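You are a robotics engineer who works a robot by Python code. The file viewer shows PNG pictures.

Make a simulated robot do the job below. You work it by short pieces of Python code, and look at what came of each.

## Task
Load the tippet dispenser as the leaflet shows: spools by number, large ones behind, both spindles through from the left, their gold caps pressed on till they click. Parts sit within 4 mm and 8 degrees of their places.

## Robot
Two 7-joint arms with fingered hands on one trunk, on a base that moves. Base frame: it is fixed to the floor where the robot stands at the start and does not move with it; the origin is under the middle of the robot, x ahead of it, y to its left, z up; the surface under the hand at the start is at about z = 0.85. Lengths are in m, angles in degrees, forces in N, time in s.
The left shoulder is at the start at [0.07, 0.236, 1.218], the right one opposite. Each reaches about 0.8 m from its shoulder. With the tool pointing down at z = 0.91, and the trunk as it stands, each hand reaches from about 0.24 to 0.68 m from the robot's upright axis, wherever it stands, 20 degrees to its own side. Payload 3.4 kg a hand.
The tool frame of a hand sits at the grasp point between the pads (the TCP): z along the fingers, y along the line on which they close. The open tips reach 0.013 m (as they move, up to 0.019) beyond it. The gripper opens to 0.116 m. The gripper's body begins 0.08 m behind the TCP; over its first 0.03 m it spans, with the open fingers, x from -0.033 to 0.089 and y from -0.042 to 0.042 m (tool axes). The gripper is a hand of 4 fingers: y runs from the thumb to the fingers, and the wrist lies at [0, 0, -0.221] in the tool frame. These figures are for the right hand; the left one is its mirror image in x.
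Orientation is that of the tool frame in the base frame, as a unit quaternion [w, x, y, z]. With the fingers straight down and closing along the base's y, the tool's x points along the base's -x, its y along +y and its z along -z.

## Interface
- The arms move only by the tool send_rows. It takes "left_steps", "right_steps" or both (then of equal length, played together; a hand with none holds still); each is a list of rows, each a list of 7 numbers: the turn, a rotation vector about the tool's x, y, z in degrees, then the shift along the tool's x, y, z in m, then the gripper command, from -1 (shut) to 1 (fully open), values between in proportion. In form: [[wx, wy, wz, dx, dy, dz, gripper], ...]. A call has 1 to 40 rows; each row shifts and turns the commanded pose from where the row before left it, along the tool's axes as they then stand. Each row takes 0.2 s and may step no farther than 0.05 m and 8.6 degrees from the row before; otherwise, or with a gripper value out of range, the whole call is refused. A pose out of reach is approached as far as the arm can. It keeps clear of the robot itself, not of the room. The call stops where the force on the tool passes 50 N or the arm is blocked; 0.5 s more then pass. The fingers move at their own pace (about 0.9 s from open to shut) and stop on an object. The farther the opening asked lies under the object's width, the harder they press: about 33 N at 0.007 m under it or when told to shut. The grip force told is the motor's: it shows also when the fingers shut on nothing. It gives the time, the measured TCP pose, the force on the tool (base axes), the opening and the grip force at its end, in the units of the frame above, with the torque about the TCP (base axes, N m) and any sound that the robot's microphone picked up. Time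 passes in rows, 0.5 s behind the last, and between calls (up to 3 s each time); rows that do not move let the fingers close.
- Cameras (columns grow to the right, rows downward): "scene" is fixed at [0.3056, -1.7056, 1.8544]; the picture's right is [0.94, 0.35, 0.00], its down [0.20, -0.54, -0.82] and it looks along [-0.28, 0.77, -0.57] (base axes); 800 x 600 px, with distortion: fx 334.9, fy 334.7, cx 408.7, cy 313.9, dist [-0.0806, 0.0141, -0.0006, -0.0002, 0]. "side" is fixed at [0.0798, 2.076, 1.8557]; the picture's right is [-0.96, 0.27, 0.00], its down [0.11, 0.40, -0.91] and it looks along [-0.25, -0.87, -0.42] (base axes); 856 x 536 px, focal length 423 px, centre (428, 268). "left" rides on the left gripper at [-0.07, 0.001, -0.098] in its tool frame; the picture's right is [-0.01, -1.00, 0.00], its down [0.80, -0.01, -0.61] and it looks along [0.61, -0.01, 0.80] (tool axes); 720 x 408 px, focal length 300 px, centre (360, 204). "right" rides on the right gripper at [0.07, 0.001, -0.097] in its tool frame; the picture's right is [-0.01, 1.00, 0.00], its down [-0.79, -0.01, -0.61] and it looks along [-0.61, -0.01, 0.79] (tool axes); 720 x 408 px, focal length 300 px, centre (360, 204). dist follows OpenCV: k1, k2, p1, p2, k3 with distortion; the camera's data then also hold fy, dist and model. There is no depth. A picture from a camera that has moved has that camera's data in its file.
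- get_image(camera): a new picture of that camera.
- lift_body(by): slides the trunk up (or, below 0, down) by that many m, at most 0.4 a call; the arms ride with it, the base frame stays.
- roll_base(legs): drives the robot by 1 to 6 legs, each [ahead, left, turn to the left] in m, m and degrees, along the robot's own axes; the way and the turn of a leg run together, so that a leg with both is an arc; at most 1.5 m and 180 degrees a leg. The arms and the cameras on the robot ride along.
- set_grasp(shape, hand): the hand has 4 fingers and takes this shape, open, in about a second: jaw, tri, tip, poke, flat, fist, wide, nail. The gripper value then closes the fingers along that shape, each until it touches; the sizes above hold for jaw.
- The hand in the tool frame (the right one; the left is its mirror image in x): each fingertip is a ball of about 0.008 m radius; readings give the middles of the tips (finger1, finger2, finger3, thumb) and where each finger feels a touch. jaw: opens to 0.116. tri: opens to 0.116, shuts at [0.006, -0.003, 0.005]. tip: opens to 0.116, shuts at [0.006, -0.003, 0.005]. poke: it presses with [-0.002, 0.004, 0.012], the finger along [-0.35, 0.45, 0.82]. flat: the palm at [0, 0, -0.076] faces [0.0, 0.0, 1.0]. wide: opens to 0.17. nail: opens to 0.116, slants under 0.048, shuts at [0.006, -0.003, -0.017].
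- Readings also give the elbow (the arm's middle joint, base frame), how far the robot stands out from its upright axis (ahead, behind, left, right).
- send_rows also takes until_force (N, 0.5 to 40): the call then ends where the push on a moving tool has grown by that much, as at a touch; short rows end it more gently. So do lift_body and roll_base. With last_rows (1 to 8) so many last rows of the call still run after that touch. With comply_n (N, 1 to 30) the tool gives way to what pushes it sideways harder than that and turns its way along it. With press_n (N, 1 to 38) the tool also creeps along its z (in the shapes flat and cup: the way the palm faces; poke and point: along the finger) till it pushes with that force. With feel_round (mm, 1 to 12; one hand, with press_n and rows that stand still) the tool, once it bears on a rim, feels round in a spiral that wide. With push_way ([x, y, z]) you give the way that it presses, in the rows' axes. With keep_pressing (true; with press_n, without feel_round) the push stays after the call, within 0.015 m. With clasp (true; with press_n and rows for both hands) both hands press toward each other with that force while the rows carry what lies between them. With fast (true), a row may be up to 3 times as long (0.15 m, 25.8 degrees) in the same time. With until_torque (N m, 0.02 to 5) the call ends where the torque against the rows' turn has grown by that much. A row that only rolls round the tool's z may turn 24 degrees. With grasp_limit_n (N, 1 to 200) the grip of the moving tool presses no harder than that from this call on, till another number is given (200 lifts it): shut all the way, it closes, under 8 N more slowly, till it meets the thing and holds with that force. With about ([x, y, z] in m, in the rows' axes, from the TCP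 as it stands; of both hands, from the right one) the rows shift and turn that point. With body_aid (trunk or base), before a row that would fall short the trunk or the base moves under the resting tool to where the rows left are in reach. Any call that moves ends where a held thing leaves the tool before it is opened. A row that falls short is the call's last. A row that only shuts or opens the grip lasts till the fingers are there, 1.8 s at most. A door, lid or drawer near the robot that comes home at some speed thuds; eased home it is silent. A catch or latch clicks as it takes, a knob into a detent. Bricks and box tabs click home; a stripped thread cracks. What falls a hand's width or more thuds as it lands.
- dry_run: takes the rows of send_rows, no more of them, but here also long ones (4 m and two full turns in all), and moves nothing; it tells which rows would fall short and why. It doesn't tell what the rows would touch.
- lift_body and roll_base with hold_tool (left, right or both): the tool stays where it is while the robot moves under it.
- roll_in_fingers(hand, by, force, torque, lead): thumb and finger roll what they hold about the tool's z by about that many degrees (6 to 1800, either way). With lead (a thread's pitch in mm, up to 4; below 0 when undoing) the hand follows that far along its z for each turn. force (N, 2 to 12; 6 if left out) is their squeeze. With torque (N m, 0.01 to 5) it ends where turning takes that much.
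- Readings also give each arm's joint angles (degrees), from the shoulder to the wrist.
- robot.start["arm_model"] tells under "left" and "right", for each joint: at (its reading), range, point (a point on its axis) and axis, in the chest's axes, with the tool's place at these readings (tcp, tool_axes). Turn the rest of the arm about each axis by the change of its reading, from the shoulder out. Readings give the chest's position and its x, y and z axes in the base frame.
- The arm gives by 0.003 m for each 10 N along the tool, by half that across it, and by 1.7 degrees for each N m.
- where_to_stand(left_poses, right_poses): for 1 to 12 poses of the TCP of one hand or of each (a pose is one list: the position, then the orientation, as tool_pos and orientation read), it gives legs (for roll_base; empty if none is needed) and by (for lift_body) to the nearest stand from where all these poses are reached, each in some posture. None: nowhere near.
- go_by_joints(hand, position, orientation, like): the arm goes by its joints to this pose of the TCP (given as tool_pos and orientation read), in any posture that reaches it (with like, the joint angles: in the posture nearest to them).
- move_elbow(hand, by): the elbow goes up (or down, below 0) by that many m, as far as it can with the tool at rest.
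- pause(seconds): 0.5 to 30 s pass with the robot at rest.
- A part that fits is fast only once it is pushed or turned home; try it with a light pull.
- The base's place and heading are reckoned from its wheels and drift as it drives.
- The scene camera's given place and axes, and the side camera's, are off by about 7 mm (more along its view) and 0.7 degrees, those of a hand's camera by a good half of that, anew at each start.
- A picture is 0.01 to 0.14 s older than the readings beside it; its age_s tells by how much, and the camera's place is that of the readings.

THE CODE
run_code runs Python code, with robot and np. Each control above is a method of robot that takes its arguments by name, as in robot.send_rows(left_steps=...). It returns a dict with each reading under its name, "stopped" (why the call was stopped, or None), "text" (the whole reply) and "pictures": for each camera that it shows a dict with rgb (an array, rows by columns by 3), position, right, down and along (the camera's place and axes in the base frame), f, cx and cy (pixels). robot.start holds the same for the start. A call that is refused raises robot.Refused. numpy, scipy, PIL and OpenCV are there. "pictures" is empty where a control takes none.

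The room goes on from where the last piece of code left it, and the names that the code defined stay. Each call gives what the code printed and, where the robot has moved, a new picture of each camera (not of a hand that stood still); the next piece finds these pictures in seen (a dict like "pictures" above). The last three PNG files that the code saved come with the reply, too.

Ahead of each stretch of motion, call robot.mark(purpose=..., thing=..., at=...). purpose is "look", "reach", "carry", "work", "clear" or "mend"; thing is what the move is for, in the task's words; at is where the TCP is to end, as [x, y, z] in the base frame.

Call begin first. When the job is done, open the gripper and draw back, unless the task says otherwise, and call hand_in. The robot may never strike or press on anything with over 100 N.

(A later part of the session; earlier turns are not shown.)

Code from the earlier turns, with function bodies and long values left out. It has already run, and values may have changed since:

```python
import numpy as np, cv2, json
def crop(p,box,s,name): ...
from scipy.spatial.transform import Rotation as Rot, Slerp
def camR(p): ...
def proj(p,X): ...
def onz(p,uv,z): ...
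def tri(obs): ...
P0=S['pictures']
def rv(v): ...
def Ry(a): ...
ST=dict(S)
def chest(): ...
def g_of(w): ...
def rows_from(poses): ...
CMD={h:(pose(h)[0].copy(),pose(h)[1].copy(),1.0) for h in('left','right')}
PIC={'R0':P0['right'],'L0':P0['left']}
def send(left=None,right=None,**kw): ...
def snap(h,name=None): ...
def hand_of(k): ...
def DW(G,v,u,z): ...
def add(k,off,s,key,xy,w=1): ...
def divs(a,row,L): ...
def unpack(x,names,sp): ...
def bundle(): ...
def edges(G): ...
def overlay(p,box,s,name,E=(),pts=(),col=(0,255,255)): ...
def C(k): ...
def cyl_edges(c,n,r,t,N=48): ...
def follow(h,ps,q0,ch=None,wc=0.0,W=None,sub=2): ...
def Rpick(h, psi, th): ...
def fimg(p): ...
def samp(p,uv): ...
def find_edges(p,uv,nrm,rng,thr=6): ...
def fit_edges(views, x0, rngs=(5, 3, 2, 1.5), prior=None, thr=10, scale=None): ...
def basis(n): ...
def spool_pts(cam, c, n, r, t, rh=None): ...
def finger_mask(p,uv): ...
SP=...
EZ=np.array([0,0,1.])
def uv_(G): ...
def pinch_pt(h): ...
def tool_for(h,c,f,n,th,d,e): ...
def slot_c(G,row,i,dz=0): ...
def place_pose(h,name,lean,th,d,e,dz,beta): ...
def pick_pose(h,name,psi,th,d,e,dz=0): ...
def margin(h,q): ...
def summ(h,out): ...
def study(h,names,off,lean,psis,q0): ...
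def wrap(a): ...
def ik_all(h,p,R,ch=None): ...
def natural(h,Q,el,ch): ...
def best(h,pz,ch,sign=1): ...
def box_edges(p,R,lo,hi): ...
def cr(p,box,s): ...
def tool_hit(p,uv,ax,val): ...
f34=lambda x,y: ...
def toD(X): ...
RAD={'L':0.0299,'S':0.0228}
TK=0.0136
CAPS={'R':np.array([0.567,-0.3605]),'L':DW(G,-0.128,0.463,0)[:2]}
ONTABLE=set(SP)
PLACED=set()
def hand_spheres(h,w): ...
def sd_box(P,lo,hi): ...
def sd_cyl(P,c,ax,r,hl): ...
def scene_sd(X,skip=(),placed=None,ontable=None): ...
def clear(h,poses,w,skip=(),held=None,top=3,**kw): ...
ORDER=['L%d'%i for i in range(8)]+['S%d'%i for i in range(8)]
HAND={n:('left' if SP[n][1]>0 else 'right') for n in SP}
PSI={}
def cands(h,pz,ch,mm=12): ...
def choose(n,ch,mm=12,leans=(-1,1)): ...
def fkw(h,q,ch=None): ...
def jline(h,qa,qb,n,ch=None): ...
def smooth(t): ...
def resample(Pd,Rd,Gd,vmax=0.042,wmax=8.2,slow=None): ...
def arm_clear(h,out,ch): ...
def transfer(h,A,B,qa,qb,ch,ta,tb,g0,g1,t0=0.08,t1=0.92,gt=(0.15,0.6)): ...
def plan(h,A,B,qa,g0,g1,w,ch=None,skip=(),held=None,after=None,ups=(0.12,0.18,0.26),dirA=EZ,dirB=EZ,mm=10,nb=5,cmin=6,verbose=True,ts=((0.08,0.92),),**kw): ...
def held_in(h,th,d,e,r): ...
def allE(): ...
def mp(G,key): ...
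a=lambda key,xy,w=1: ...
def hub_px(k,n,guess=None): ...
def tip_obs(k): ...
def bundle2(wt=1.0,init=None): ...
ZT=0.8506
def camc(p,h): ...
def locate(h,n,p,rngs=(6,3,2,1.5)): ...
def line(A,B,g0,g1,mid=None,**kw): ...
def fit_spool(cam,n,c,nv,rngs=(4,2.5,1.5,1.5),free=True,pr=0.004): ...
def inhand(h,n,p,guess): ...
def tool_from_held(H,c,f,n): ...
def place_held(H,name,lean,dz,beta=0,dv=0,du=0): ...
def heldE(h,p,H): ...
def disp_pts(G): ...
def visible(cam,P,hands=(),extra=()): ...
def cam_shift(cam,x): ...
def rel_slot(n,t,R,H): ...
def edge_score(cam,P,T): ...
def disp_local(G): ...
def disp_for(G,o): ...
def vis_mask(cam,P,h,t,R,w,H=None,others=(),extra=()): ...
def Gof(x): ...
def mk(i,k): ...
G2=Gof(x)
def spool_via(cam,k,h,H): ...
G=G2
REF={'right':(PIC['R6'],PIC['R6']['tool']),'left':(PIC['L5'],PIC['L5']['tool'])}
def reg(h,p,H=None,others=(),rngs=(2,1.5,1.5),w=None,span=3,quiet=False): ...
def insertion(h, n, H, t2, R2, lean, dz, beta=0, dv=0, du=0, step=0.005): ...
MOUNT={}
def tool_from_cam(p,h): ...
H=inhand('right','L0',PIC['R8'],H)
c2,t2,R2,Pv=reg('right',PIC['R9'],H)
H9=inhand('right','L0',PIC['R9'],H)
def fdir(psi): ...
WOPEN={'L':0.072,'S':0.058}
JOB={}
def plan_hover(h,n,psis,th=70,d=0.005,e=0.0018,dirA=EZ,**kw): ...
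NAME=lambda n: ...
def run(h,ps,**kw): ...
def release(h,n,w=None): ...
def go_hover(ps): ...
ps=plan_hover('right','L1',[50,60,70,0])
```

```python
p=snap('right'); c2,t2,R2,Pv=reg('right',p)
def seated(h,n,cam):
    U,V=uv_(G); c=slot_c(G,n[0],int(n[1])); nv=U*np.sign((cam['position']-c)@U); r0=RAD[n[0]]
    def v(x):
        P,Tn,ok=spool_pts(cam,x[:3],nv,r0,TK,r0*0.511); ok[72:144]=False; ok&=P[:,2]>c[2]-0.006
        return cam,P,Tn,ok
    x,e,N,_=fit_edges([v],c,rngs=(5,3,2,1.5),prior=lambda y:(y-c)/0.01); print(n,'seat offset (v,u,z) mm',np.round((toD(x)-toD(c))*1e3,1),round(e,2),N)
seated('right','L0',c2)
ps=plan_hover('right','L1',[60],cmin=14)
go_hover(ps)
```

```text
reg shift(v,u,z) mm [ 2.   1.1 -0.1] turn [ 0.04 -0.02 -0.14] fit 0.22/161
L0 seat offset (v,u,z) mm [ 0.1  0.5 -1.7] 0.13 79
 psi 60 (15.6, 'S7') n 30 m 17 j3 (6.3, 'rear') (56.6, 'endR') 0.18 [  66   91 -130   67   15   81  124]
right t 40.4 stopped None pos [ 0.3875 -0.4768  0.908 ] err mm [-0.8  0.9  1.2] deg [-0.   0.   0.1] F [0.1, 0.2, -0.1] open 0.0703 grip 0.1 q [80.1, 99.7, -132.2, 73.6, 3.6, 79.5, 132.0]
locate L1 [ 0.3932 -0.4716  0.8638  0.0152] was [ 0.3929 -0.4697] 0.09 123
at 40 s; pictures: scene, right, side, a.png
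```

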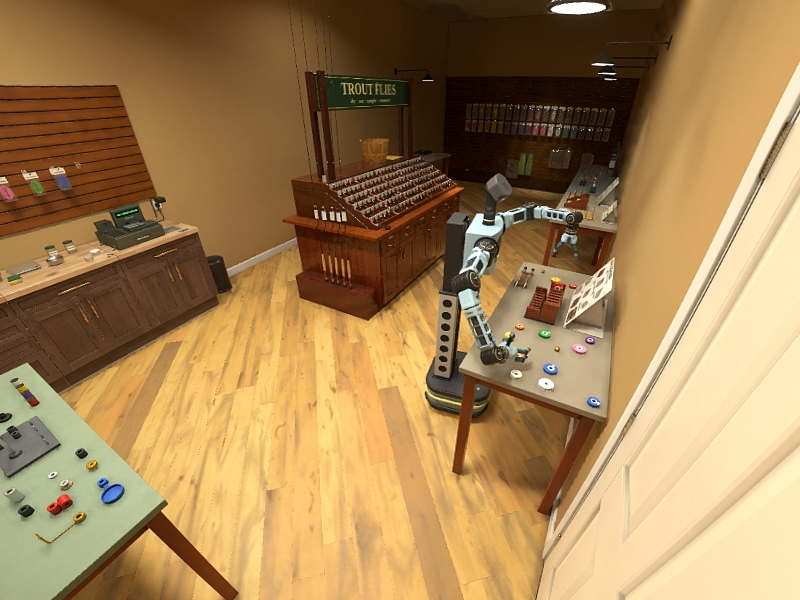

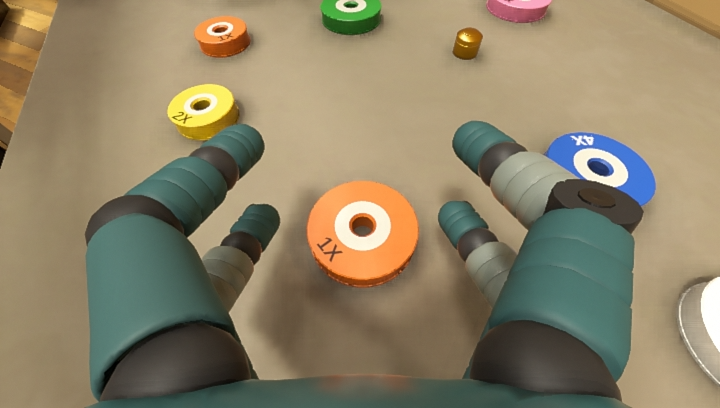

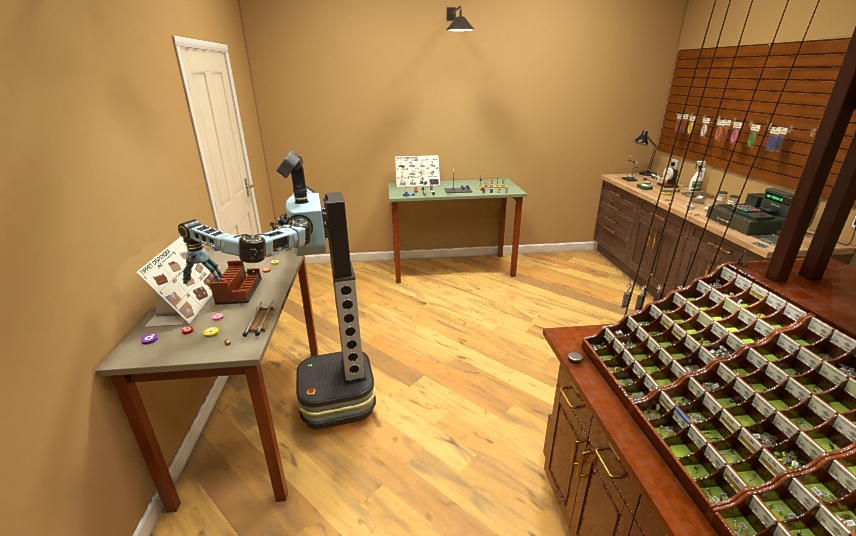

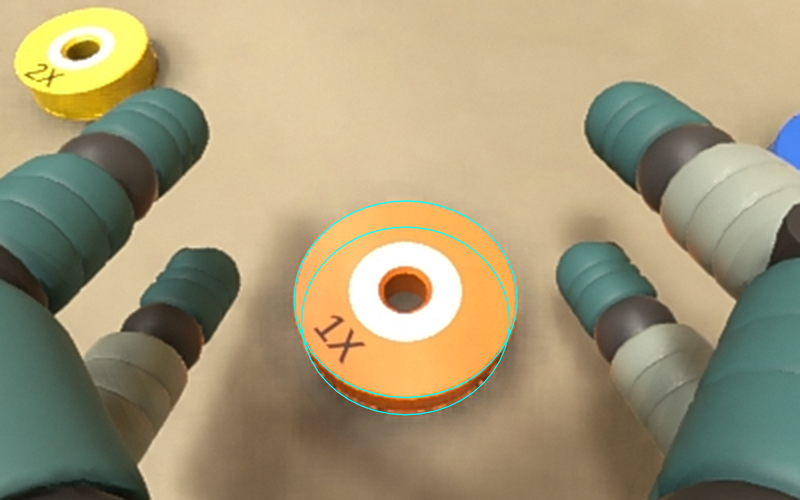

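```python
def settled(h,name=None):
    snap(h); snap(h); return snap(h,name)
def grab(squeeze=0.0055,p=None):
    h,n=JOB['h'],JOB['n']; p=p or settled(h,'hov'); x=locate(h,n,p); t,R=tool_from_cam(p,h); err=t-CMD[h][0]
    print('hover true-aim mm',np.round(err*1e3,1)); SP[n]=tuple(x[:2])
    pk=pick_pose(h,n,JOB['psi'],JOB['th'],JOB['d'],JOB['e']); dz=0.6*(x[2]-ZT-TK)
    pk=(pk[0]-0.5*err+[0,0,dz],pk[1]); g=CMD[h][2]
    w=2*np.sqrt((RAD[n[0]]+0.0075)**2-JOB['d']**2)-0.016-squeeze; JOB['w']=w
    ps=line(CMD[h],pk,g,g,mid=pk[0]+[0,0,0.014]); ps+=[(pk[0],pk[1],g),(pk[0],pk[1],g_of(w))]
    robot.mark(purpose='reach',thing=NAME(n),at=pk[0].tolist()); r=run(h,ps); print(ST[h+'_fingertips'])
    p=settled(h,'grip'); JOB['H']=inhand(h,n,p,held_in(h,JOB['th'],JOB['d'],JOB['e'],RAD[n[0]]))
    overlay(camc(p,h),(160,80,560,330),2,'a.png',heldE(h,p,JOB['H']))
    return r
r=grab()
```

```text
locate L1 [ 0.3932 -0.4715  0.8635  0.0152] was [ 0.3929 -0.4697] 0.08 123
hover true-aim mm [-1.   0.2  0.7]
right t 42.9 stopped None pos [ 0.3937 -0.4738  0.8783] err mm [1.6 0.5 0.4] deg [-0.1 -0.   0.2] F [0.1, 0.3, 0.4] open 0.053 grip 0.0 q [73.7, 90.7, -137.1, 67.7, 15.2, 80.7, 123.6]
   > right_touch: [-, [-0.0179, 0.0294, 0.0055], [-0.0175, -0.0296, 0.0058], -]
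[[0.0191, 0.0329, 0.0046], [-0.0189, 0.0363, 0.0039], [-0.0191, -0.0359, 0.0054], [0.0189, -0.0345, 0.0052]]
in hand: th 70.5 side 0.2 d 5.0 e 1.4 y 1.0 fit 0.15/144
at 43 s; pictures: scene, right, side, a.png
```

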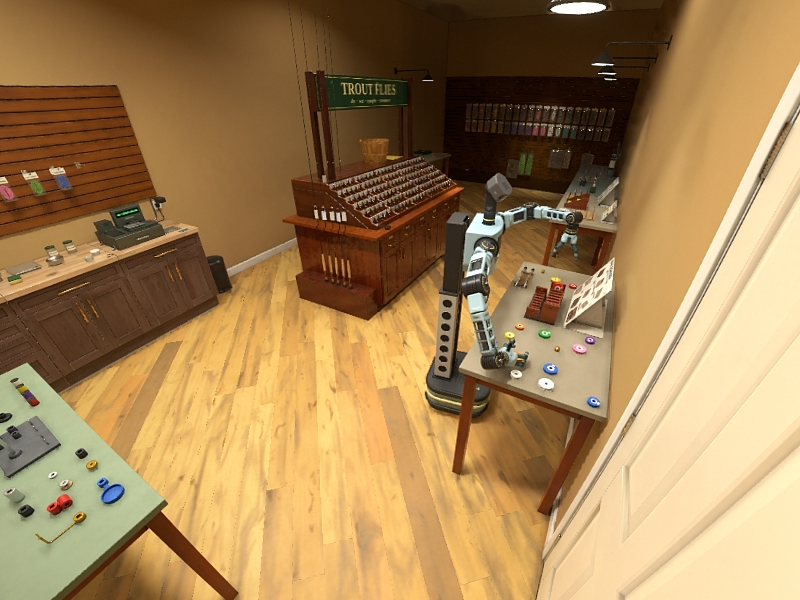

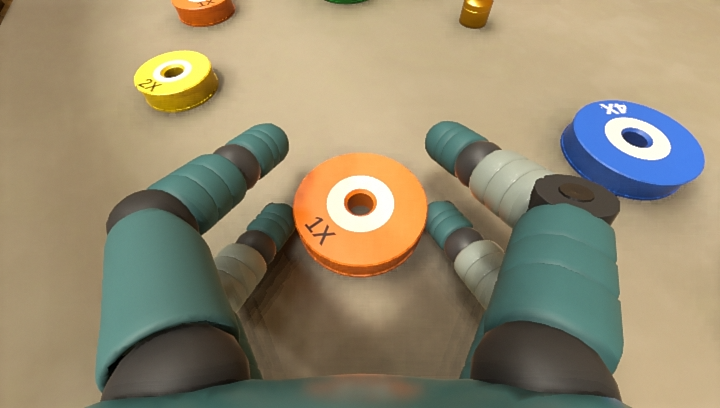

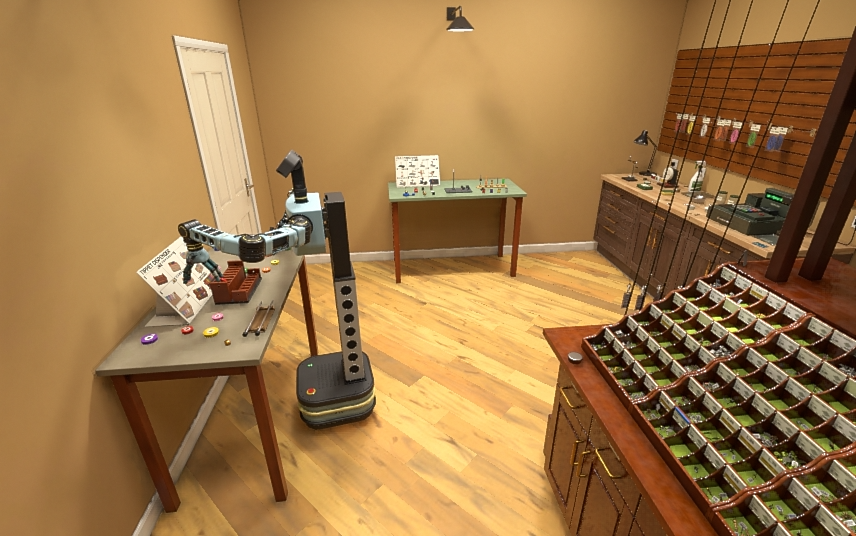

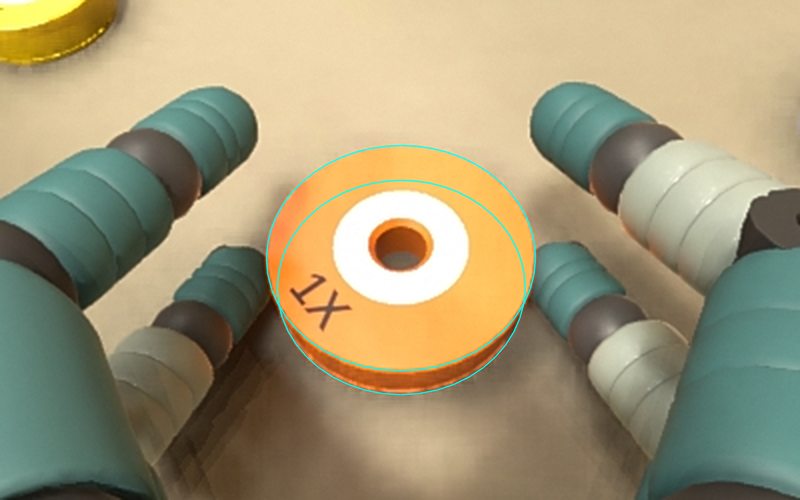

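```python
def droop(h,H,a):
    Rr=Ry(-a if h=='right' else a); pp=pinch_pt(h); return pp+Rr@(H[0]-pp),Rr@H[1],H[2]
def carry(lean,dz=0.028,beta=0,dv=0,dr=1.5,cmin=12,**kw):
    h,n,H=JOB['h'],JOB['n'],JOB['H']; g=CMD[h][2]; Hd=droop(h,H,dr); JOB.update(lean=lean,beta=beta,dv=dv)
    B=place_held(Hd,n,lean,dz,beta,dv); B2=place_held(Hd,n,lean,dz-0.02,beta,dv); ONTABLE.discard(n)
    rr=plan(h,CMD[h],B,ST[h+'_joint angles'],g,g,JOB['w'],skip=(n,),held=H,after=B2,cmin=cmin,**kw)
    for r in rr:
        t=robot.dry_run(**{h+'_steps':rows_from(r['ps'])[:40]})['text']
        if 'every row is in reach' in t: break
        print(t[:200])
    else: raise RuntimeError('no plan')
    robot.mark(purpose='carry',thing=NAME(n),at=B2[0].tolist()); r=run(h,r['ps']); return measure()
def measure():
    h,n=JOB['h'],JOB['n']; p=settled(h,'pre'); H=JOB['H']=inhand(h,n,p,JOB['H']); c2,t2,R2,Pv=reg(h,p,H); o=rel_slot(n,t2,R2,H); JOB.update(t2=t2,R2=R2)
    print('true-aim (v,u,z)',np.round((toD(t2)-toD(CMD[h][0]))*1e3,1))
    overlay(c2,(160,0,560,330),2.5,'a.png',cyl_edges(t2+R2@H[0],R2@H[1],H[2],TK),Pv); return o
H=JOB['H']; Hd=droop('right',H,3); print(np.degrees(np.arctan2(abs(Hd[1][0]),-Hd[1][2])))
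o=carry(-1)
```

```text
73.45887766174631
   n 28 m 12 j3 dq 8 (-0.7, 'table') (25.1, 'endR') up 0.12 [ 90  23 -95  96 -88  67  82]
   n 29 m 12 j3 dq 8 (-0.7, 'table') (25.4, 'endR') up 0.12 [ 90  23 -94  96 -88  68  82]
right t 49.1 stopped None pos [0.5485 0.0362 0.9825] err mm [-1.2  2.9  0. ] deg [-0.2 -0.1 -0.1] F [0.3, 0.1, -1.0] open 0.0531 grip 0.0 q [90.9, 22.8, -95.4, 96.6, -87.9, 66.9, 82.8]
   > right_touch: [-, [-0.0182, 0.0293, 0.0062], [-0.0171, -0.03, 0.0068], -]
in hand: th 72.3 side 0.4 d 6.5 e 2.3 y 1.0 fit 0.11/143
reg shift(v,u,z) mm [1.6 0.3 0.1] turn [ 0.02 -0.01 -0.23] fit 0.17/154
spool vs seat (v,u,z) mm [-0.   3.1 26.6] tilt 0.2 yaw 0.4
true-aim (v,u,z) [-0.1  2.1  0.1]
at 49 s; pictures: scene, right, side, a.png
```

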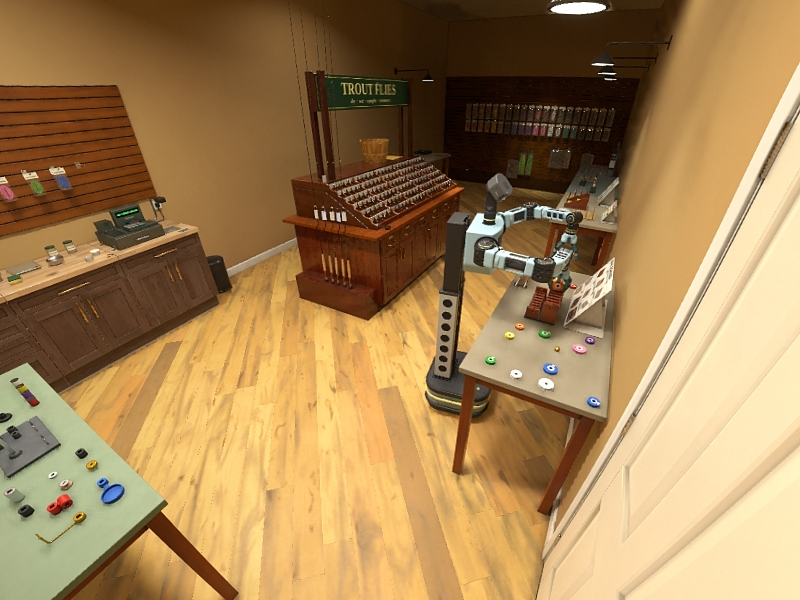

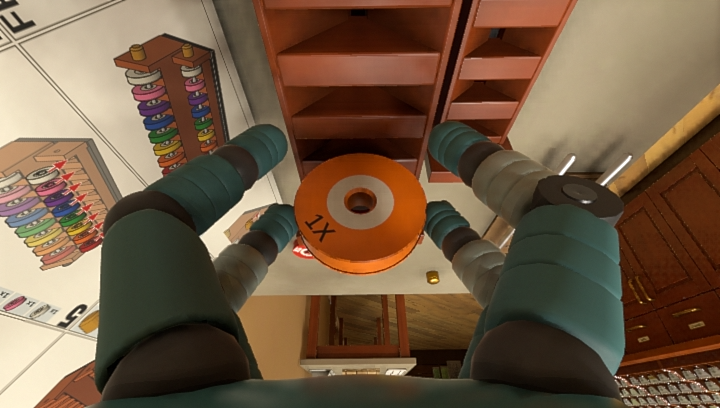

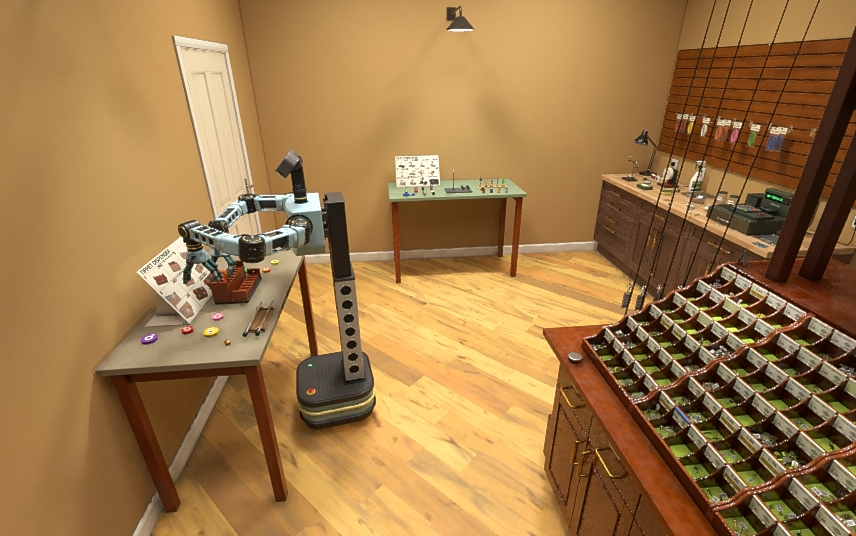

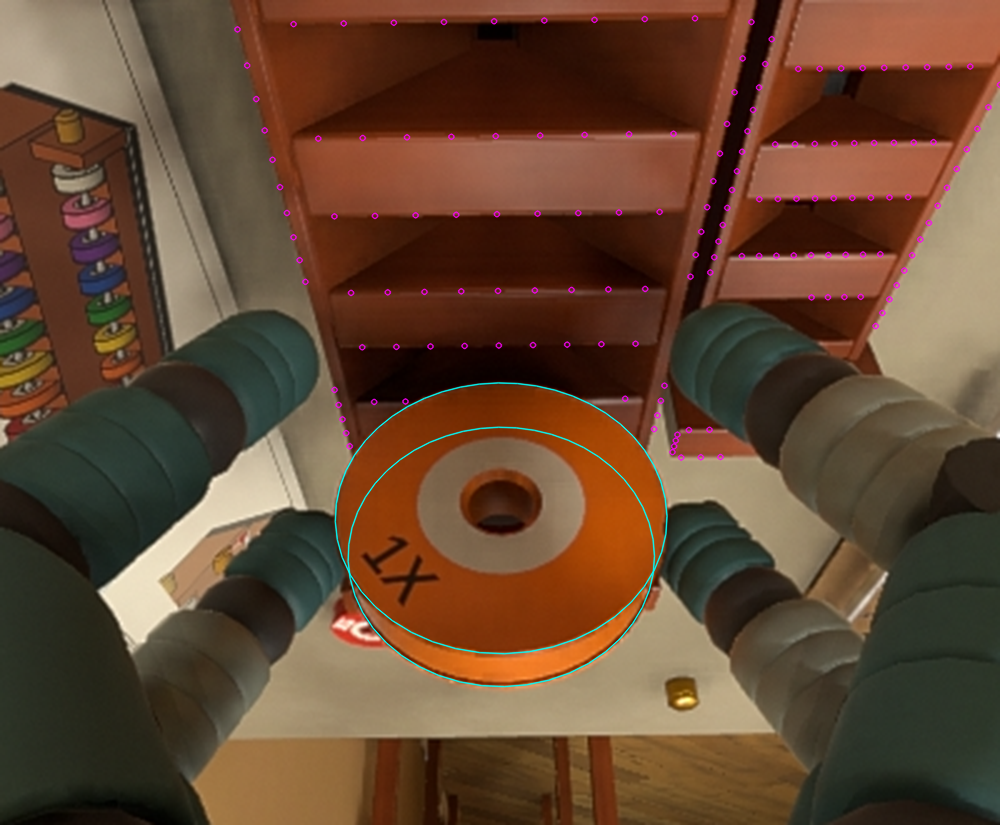

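```python
o=measure()
def down(dz,keep=1.0,force=3,du=0):
    h,n,H=JOB['h'],JOB['n'],JOB['H']; t2=JOB['t2'].copy(); t,_=tool_from_cam(PIC['pre'],h); t2-=(1-keep)*(t-CMD[h][0])
    ps=insertion(h,n,H,t2,JOB['R2'],JOB['lean'],dz,JOB['beta'],JOB['dv'],du); print('clear',clear(h,ps,JOB['w'],(n,)))
    robot.mark(purpose='carry',thing=NAME(n),at=ps[-1][0].tolist())
    return send(**{h:ps},**({'until_force':force} if force else {}))
r=down(0.0225,keep=0.5); o=measure()
```

```text
in hand: th 72.3 side 0.4 d 6.6 e 2.4 y 1.0 fit 0.10/142
reg shift(v,u,z) mm [1.6 0.3 0.1] turn [ 0.02 -0.01 -0.23] fit 0.17/154
spool vs seat (v,u,z) mm [-0.   3.1 26.5] tilt 0.2 yaw 0.4
true-aim (v,u,z) [-0.1  2.1  0.1]
clear [(19.1, 'rear'), (21.9, 'pL0'), (41.0, 'endR')]
right t 50.9 stopped None pos [0.5499 0.0312 0.9791] err mm [ 1.2 -0.   0.6] deg [ 0.  -0.1 -0. ] F [-0.7, -0.4, -1.0] open 0.0527 grip 0.0 q [90.5, 23.4, -95.6, 96.9, -88.0, 66.7, 81.9]
   > right_touch: [-, [-0.018, 0.0289, 0.0055], [-0.0175, -0.0287, 0.0074], -]
in hand: th 72.1 side 0.1 d 6.7 e 2.4 y 0.8 fit 0.10/141
reg shift(v,u,z) mm [ 1.8  1.1 -0.2] turn [ 0.   -0.07 -0.08] fit 0.17/157
spool vs seat (v,u,z) mm [ 0.3 -0.6 22.7] tilt -0.0 yaw -0.3
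true-aim (v,u,z) [0.9 0.6 0.4]
at 51 s; pictures: scene, right, side, a.png
```

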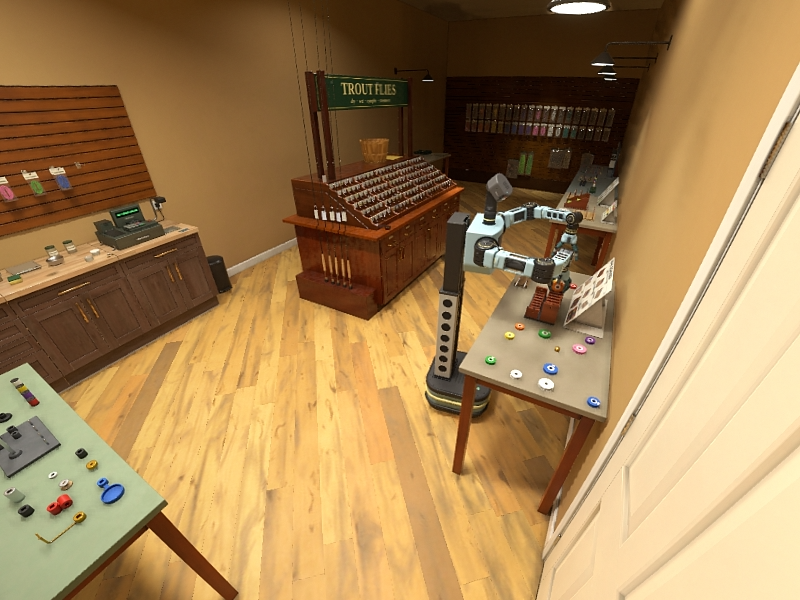

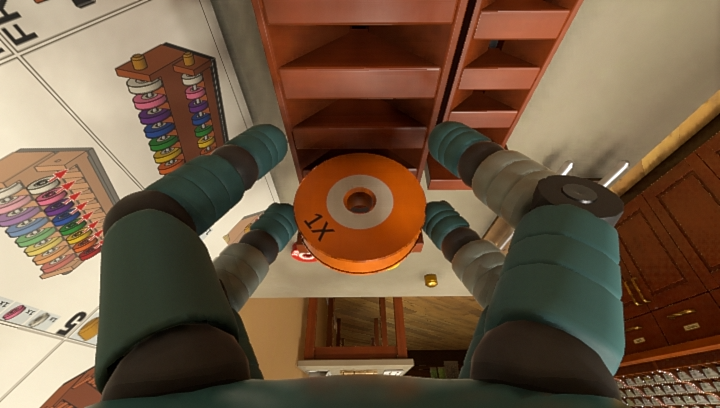

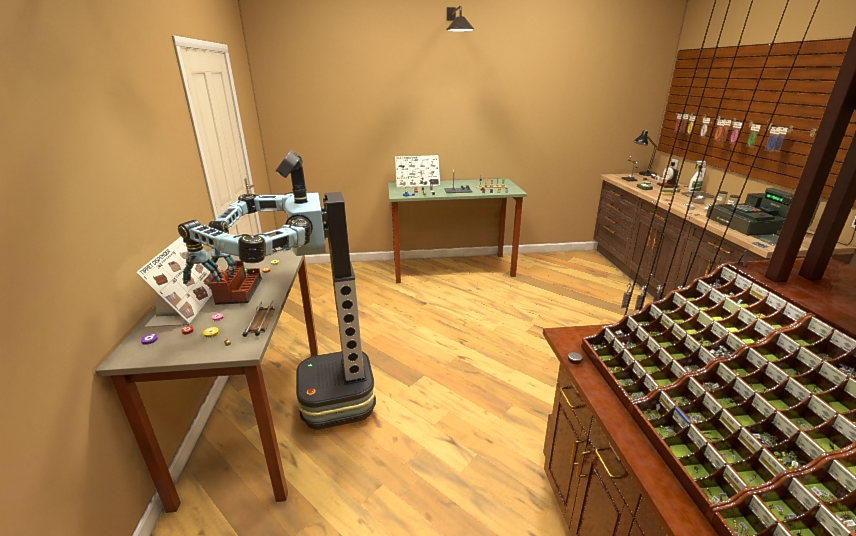

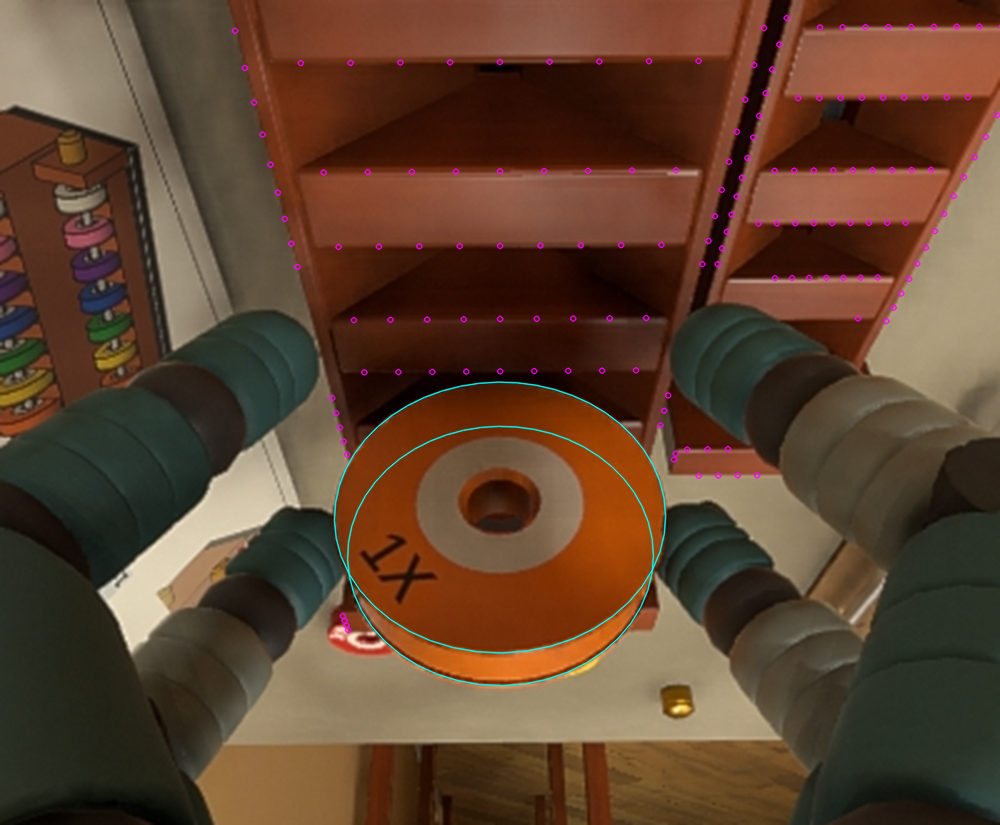

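```python
def check_in():
    h,n=JOB['h'],JOB['n']; p=settled(h,'in'); H=JOB['H']; c2,t2,R2,Pv=reg(h,p,H); o=rel_slot(n,t2,R2,H)
    cam=camc(p,h); t,R=tool_from_cam(p,h); c=t+R@H[0]; nv=R@H[1]; r0=RAD[n[0]]; zd=G['zdR' if n[0]=='L' else 'zdF']+0.003-(t2-t)[2]
    def v(x):
        P,Tn,ok=spool_pts(cam,x[:3],nv,r0,TK,r0*0.511); ok[72:144]=False; ok&=P[:,2]>zd
        if n[1]=='7': ok[144:]=False
        return cam,P,Tn,ok
    x,e,N,_=fit_edges([v],c,rngs=(4,2,1.5),prior=lambda y:(y-c)/0.01); sl=(toD(x)-toD(c))*1e3; print('slip in fingers (v,u,z) mm',np.round(sl,1),round(e,2),N)
    overlay(c2,(160,0,560,330),2.5,'a.png',cyl_edges(t2+R2@H[0],R2@H[1],H[2],TK),Pv); return o,sl
def after_release():
    h,n=JOB['h'],JOB['n']; p=settled(h,'rel'); c2,t2,R2,Pv=reg(h,p,quiet=True); seated(h,n,c2)
r=down(0.007,keep=0.5); o,sl=check_in()
if not r['stopped'] and np.abs(sl).max()<1.5 and abs(o[1])<0.0016: release('right','L1'); after_release()
```

```text
clear [(3.7, 'rear'), (19.1, 'pL0'), (40.4, 'endR')]
right t 52.3 stopped None pos [0.5484 0.0325 0.9637] err mm [0.6 0.8 0.5] deg [-0.2 -0.1 -0. ] F [0.1, 0.6, -0.3] open 0.053 grip 0.1 q [89.1, 23.1, -96.7, 96.7, -89.7, 65.3, 82.6]
   > right_touch: [-, [-0.0179, 0.0283, 0.0058], [-0.0181, -0.0295, 0.0071], -]
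reg shift(v,u,z) mm [ 0.9  1.1 -0.6] turn [ 0.04 -0.2  -0.11] fit 0.18/145
spool vs seat (v,u,z) mm [-0.5 -0.2  6.8] tilt -0.0 yaw 0.1
slip in fingers (v,u,z) mm [-0.2  0.6 -0.4] 0.17 106
right t 53.3 stopped None pos [0.5484 0.0324 0.9639] err mm [0.6 0.7 0.7] deg [-0.2 -0.1 -0. ] F [0.7, 0.5, 0.2] open 0.0674 grip 0.0 q [89.1, 23.1, -96.7, 96.7, -89.7, 65.2, 82.6]
L1 seat offset (v,u,z) mm [ 0.4  1.2 -1.2] 0.18 78
at 53 s; pictures: scene, right, side, a.png
```

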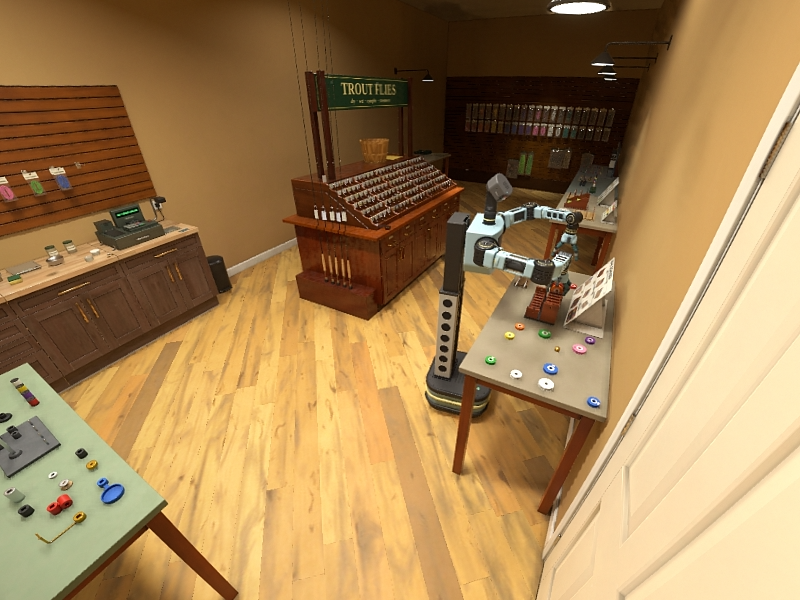

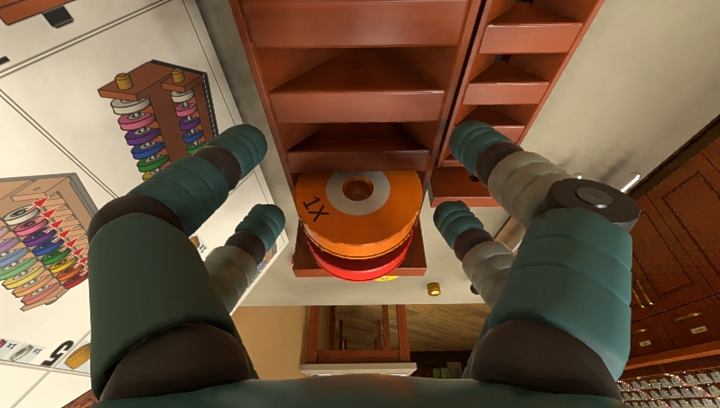

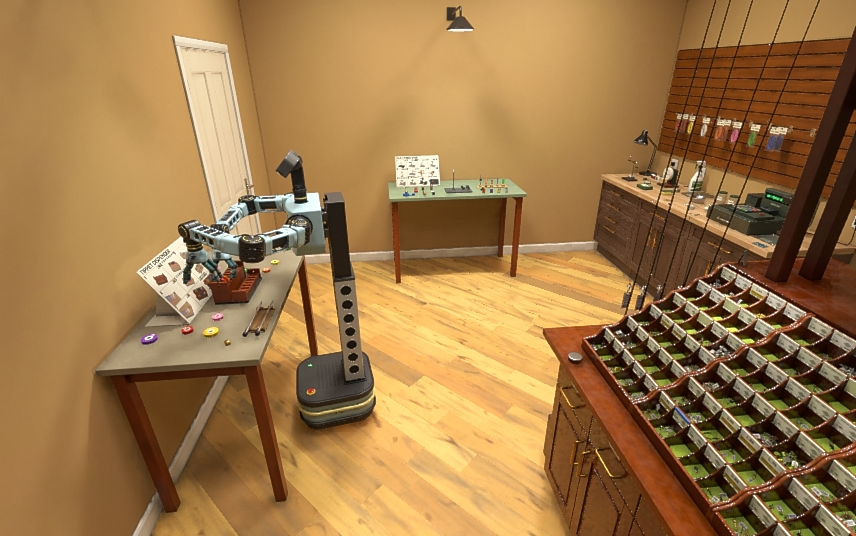

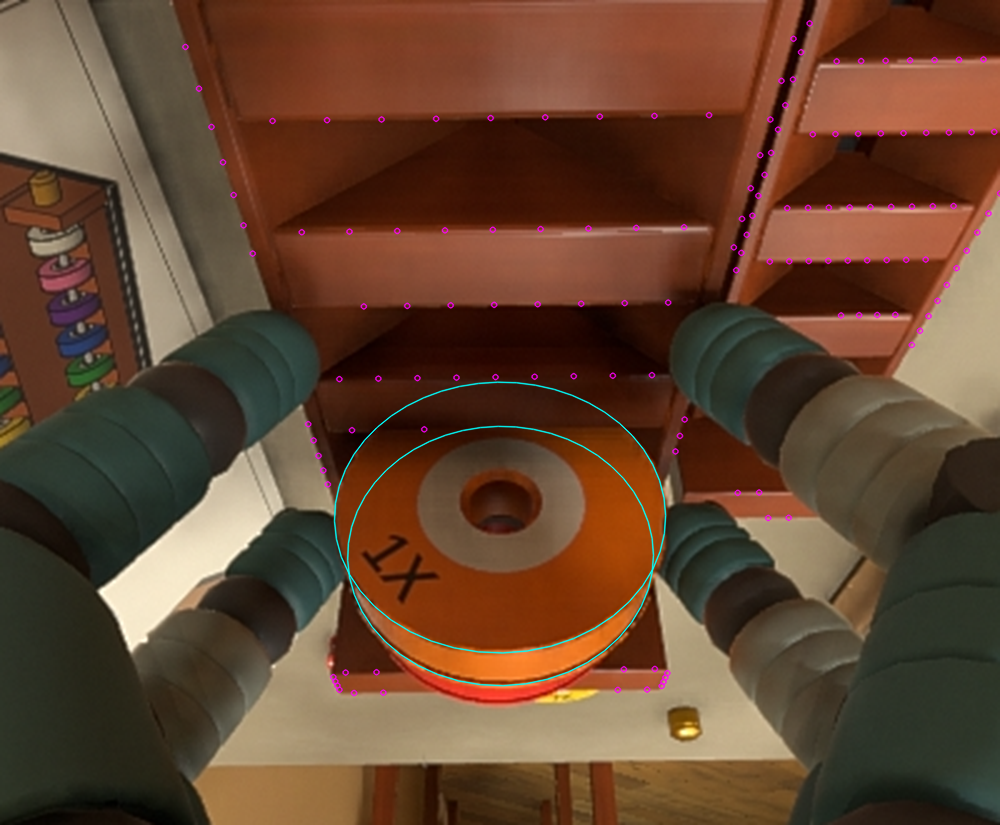

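```python
ch=chest()
for j,n in enumerate(ORDER[:8]):
    if j<2: continue
    h=HAND[n]; PSI[n]=[]
    for psi in (range(-60,121,10) if h=='right' else range(60,-121,-10)):
        c=clear(h,[pick_pose(h,n,psi,70,0.006,0.002)],0.072,skip=(n,),ontable=ORDER[j:],placed=ORDER[:j],top=2)
        if [x for x in c if x[1]!='table'][0][0]>=8: PSI[n].append(psi)
for n in('L2','L5','L6'):
    h=HAND[n]; print(n,PSI[n])
    for lean in(-1,1):
        for r in choose(n,ch,mm=12,leans=(lean,))[:3]:
            D,lean,psi,qk,qp=r; ps=jline(h,qk,qp,25,ch); o=follow(h,ps,qk,ch,wc=0.05)
            rot=sum(np.degrees(Rot.from_matrix(a[1].T@b[1]).magnitude()) for a,b in zip(ps[:-1],ps[1:])); ln=sum(np.linalg.norm(a[0]-b[0]) for a,b in zip(ps[:-1],ps[1:])); u=summ(h,o)
            print('  ',lean,psi,round(D),np.round(qk).astype(int),np.round(qp).astype(int),'rot %.0f len %.2f'%(rot,ln),'e%.0f m%.0f j%d'%(u['err']*1e3,u['m'],u['j']))
```

```text
L2 [60, 50, 40, 30, -80, -90, -100, -110, -120]
   1 -80 138 [ 42  52 -55  35 -35  92 151] [ 69  34 -73  98 -94  82  51] rot 195 len 0.34 e0 m21 j7
   1 30 227 [  79   58 -134  117  -12  -88 -136] [ 118   23 -134   98  -46   45   36] rot 171 len 0.47 e80 m2 j3
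   1 40 229 [  80   50 -134  114    1  -97 -131] [ 118   23 -134   98  -46   45   36] rot 175 len 0.51 e82 m2 j3
L5 [-10, -20, -30, -40, -50, -60, -70, -80, -90, -100, -110]
   1 -20 151 [ 59  44 -90  48  31  18 140] [ 108   14 -120   92  -58   49   52] rot 237 len 0.60 e0 m31 j3
   1 -30 152 [ 59  36 -85  27   4  38 159] [  97   19 -106   92  -73   59   58] rot 231 len 0.55 e0 m13 j7
   1 -10 162 [  81   40 -134   58  -63  -26  -92] [ 118    7 -132   92  -39   41   42] rot 140 len 0.55 e18 m2 j3
L6 [-30, -20, 60, 70, 80, 90, 100]
   -1 60 139 [ 45  52 -65  45 -21  64 159] [ 71  54 -78 116 -94  73  69] rot 195 len 0.28 e0 m13 j7
   -1 -20 244 [  82   49 -132  102  -10  -72 -138] [ 119   45 -133  116  -70   44   64] rot 179 len 0.45 e121 m2 j3
   -1 -30 249 [  83   42 -132   99    2  -80 -136] [ 119   45 -133  116  -70   44   64] rot 184 len 0.49 e125 m2 j3
   1 -20 180 [  82   49 -132  102  -10  -72 -138] [ 109    9 -120   89  -73   84  -99] rot 171 len 0.60 e0 m8 j3
   1 -30 189 [  83   42 -132   99    2  -80 -136] [ 109    9 -120   89  -73   84  -99] rot 183 len 0.66 e0 m6 j3
   1 60 191 [  75   49 -133   45 -147  -66  -40] [ 109    9 -120   89  -73   84  -99] rot 119 len 0.56 e19 m2 j3
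at 53 s; pictures: none, as the robot has not moved
```

```python
JOBS={}
psR=plan_hover('right','L3',[50,60,70,80],cmin=14); JOBS['right']=dict(JOB)
psL=plan_hover('left','L2',[-75,-80,-85,-90],cmin=14,ups=((0.0,0.10),(0.03,0.15))); JOBS['left']=dict(JOB)
print(robot.dry_run(left_steps=rows_from(psL))['text'][:300]); print(robot.dry_run(right_steps=rows_from(psR))['text'][:300])
print('cap L from right camera',toD(onz(camc(PIC['rel'],'right'),(434,291),ZT+0.012)),toD([*CAPS['L'],0]))
print(tri([(camc(PIC['rel'],'right'),(433.7,290)),(P0['side'],(90+688/5,210+661/5))]))
```

```text
psi 50 (24.7, 'S1') n 30 m 23 j4 (6.4, 'rear') (34.5, 'endR') 0.18 [ 41  85 -92 108  32  30 113]
 psi 60 (27.5, 'capR') n 29 m 26 j7 (6.4, 'rear') (39.8, 'endR') 0.18 [  51   83 -100  100   13   38  129]
 psi 70 (23.2, 'capR') n 28 m 20 j7 (6.4, 'rear') (43.7, 'endR') 0.18 [  56   78 -101   92    2   49  138]
 psi 80 (18.9, 'capR') n 28 m 18 j7 (6.4, 'rear') (47.0, 'endR') 0.18 [  59   73 -102   83   -5   60  142]
 psi -75 (9.4, 'capL') n 28 m 16 j6 (29.5, 'capL') (60.6, 'L2') (0.0, 0.1) [  59   61 -102   47   -1   81  143]
 psi -80 (14.6, 'capL') n 27 m 16 j6 (32.2, 'capL') (60.8, 'L2') (0.0, 0.1) [  59   54 -101   36   -3   89  142]
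 psi -85 (21.1, 'capL') n 27 m 10 j4 (32.3, 'capL') (61.6, 'L2') (0.0, 0.1) [  57   42 -100   12   -6  103  141]
 psi -90 (23.3, 'capL') no plan
every row is in reach
left fingertips at the last pose, as now bent (base frame): [[0.637, 0.373, 0.922], [0.635, 0.386, 0.886], [0.505, 0.363, 0.886], [0.507, 0.35, 0.922]]
every row is in reach
right fingertips at the last pose, as now bent (base frame): [[0.547, -0.273, 0.923], [0.54, -0.284, 0.887], [0.467, -0.243, 0.888], [0.474, -0.232, 0.923]]
cap L from right camera [-0.1287  0.4721  0.8626] [-0.1262  0.4614  0.    ]
(array([0.4849, 0.4716, 0.8578]), [array([ 3.9, -1.1]), array([-1.9,  0.2])])
at 53 s; pictures: scene, side
```

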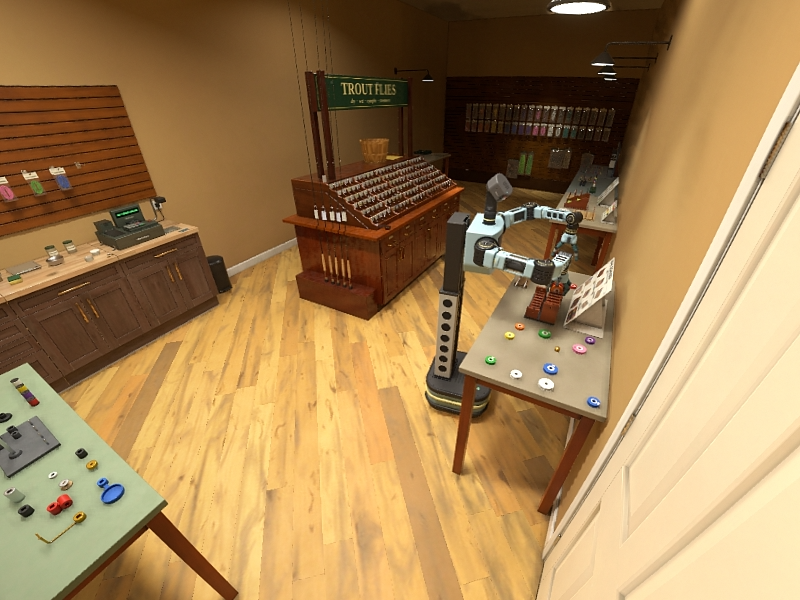

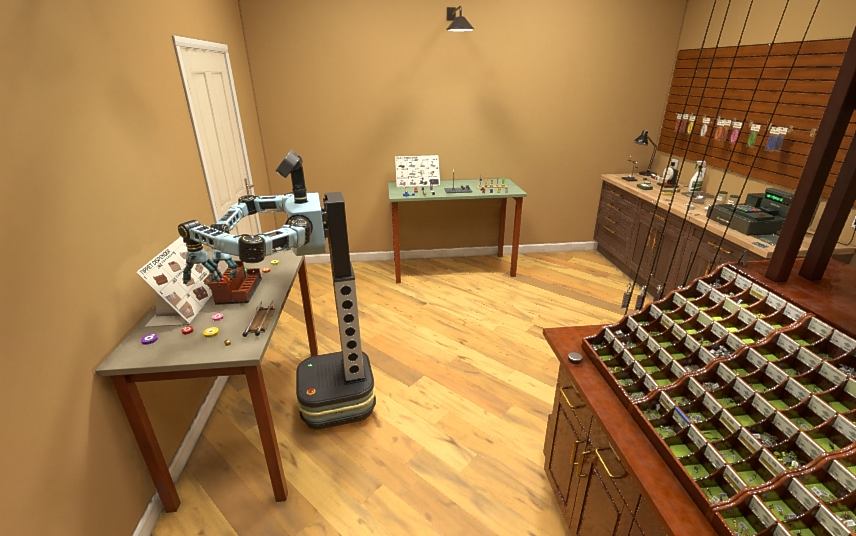

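```python
CAPS['L']=DW(G,-0.128,0.469,0)[:2]
def use(h): JOB.clear(); JOB.update(JOBS[h])
use('left'); robot.mark(purpose='reach',thing=NAME('L2'),at=JOB['pk'][0].tolist())
r=send(left=psL,right=psR)
p=settled('left','hov'); x=locate('left','L2',p); overlay(camc(p,'left'),(160,80,560,330),2,'a.png',cyl_edges(x[:3]-[0,0,TK/2],EZ,RAD['L'],TK))
```

```text
left t 59.8 stopped None pos [0.5704 0.3735 0.9059] err mm [-0.   0.7 -0.9] deg [ 0.  -0.1 -0. ] F [0.1, 0.0, 0.4] open 0.0719 grip 0.1 q [59.8, 59.8, -94.9, 42.2, -8.6, 88.3, 146.4]
right t 59.8 stopped None pos [ 0.5032 -0.2632  0.906 ] err mm [-1.6 -1.8 -0.8] deg [-0.   0.   0.1] F [0.0, -0.3, 1.0] open 0.0712 grip 0.1 q [52.2, 87.6, -97.2, 105.0, 8.7, 37.9, 135.3]
locate L2 [0.5729 0.3651 0.8628 0.0152] was [0.572  0.3638] 0.08 123
at 60 s; pictures: scene, right, left, side, a.png
```

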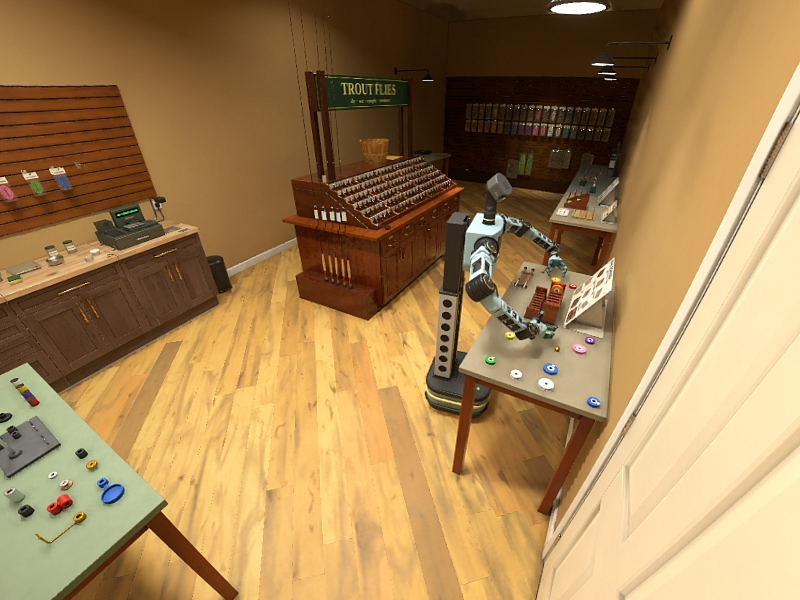

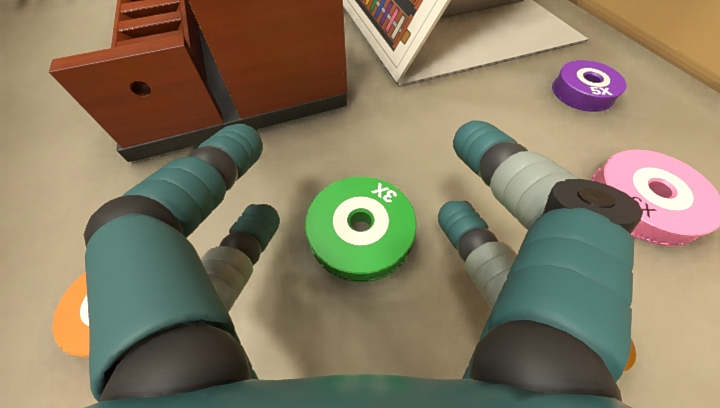

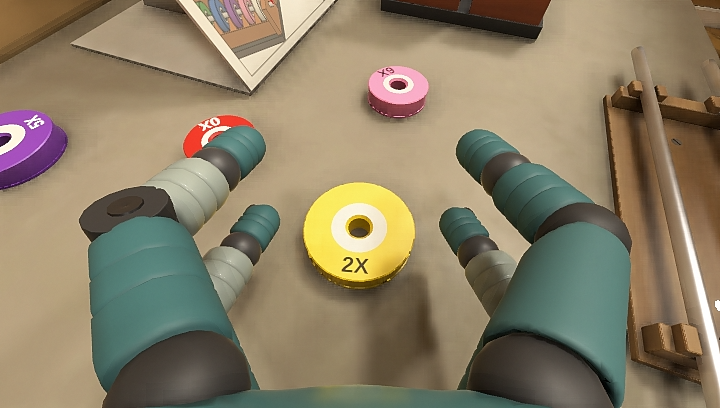

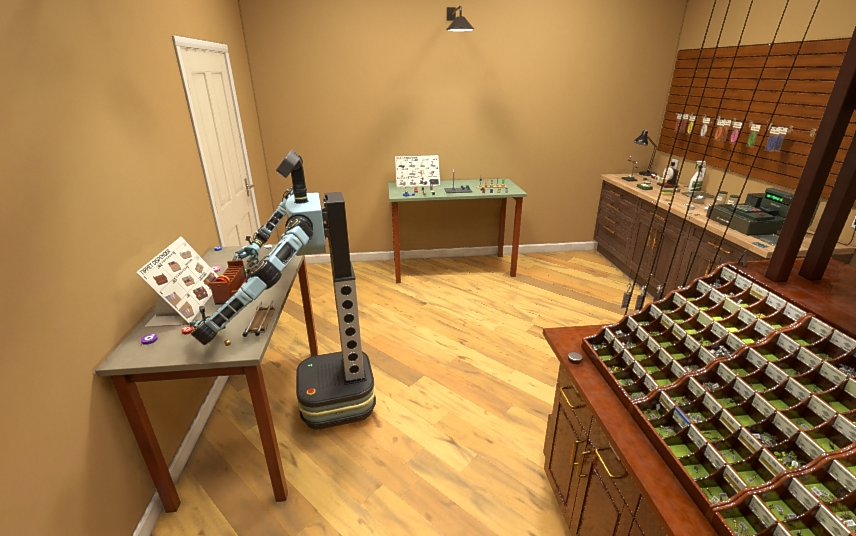

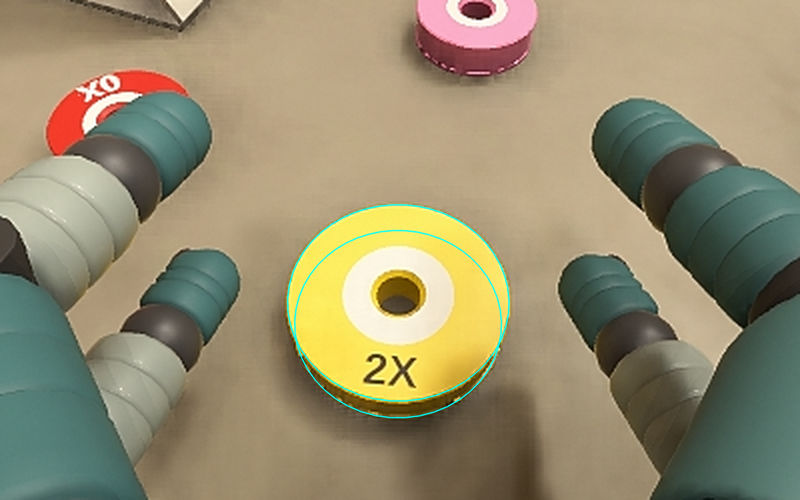

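```python
PIC['L7']=PIC['hov']; JOB['d']=0.006
x5=locate('left','L5',PIC['L7'],rngs=(8,4,2,1.5))
r=grab(squeeze=0.0045)
```

```text
locate L5 [0.8129 0.348  0.8642 0.0152] was [0.8079 0.3456] 0.11 45
locate L2 [0.5729 0.3651 0.8628 0.0152] was [0.572  0.3638] 0.08 123
hover true-aim mm [0.8 1.3 0.1]
left t 62.1 stopped None pos [0.5704 0.3687 0.8764] err mm [-1.3  0.1 -1.5] deg [ 0.  -0.1 -0. ] F [-0.1, 0.1, 0.2] open 0.053 grip 0.0 q [56.0, 53.5, -94.4, 33.0, -7.4, 90.6, 143.1]
   > left_touch: [-, [0.0192, 0.0297, 0.005], [0.0198, -0.0318, 0.0068], -]
[[-0.0188, 0.0337, 0.0034], [0.0185, 0.0357, 0.0048], [0.0191, -0.0361, 0.004], [-0.0189, -0.0346, 0.003]]
in hand: th 70.2 side 0.3 d 5.8 e 1.2 y -0.1 fit 0.09/139
at 62 s; pictures: scene, left, side, a.png
```

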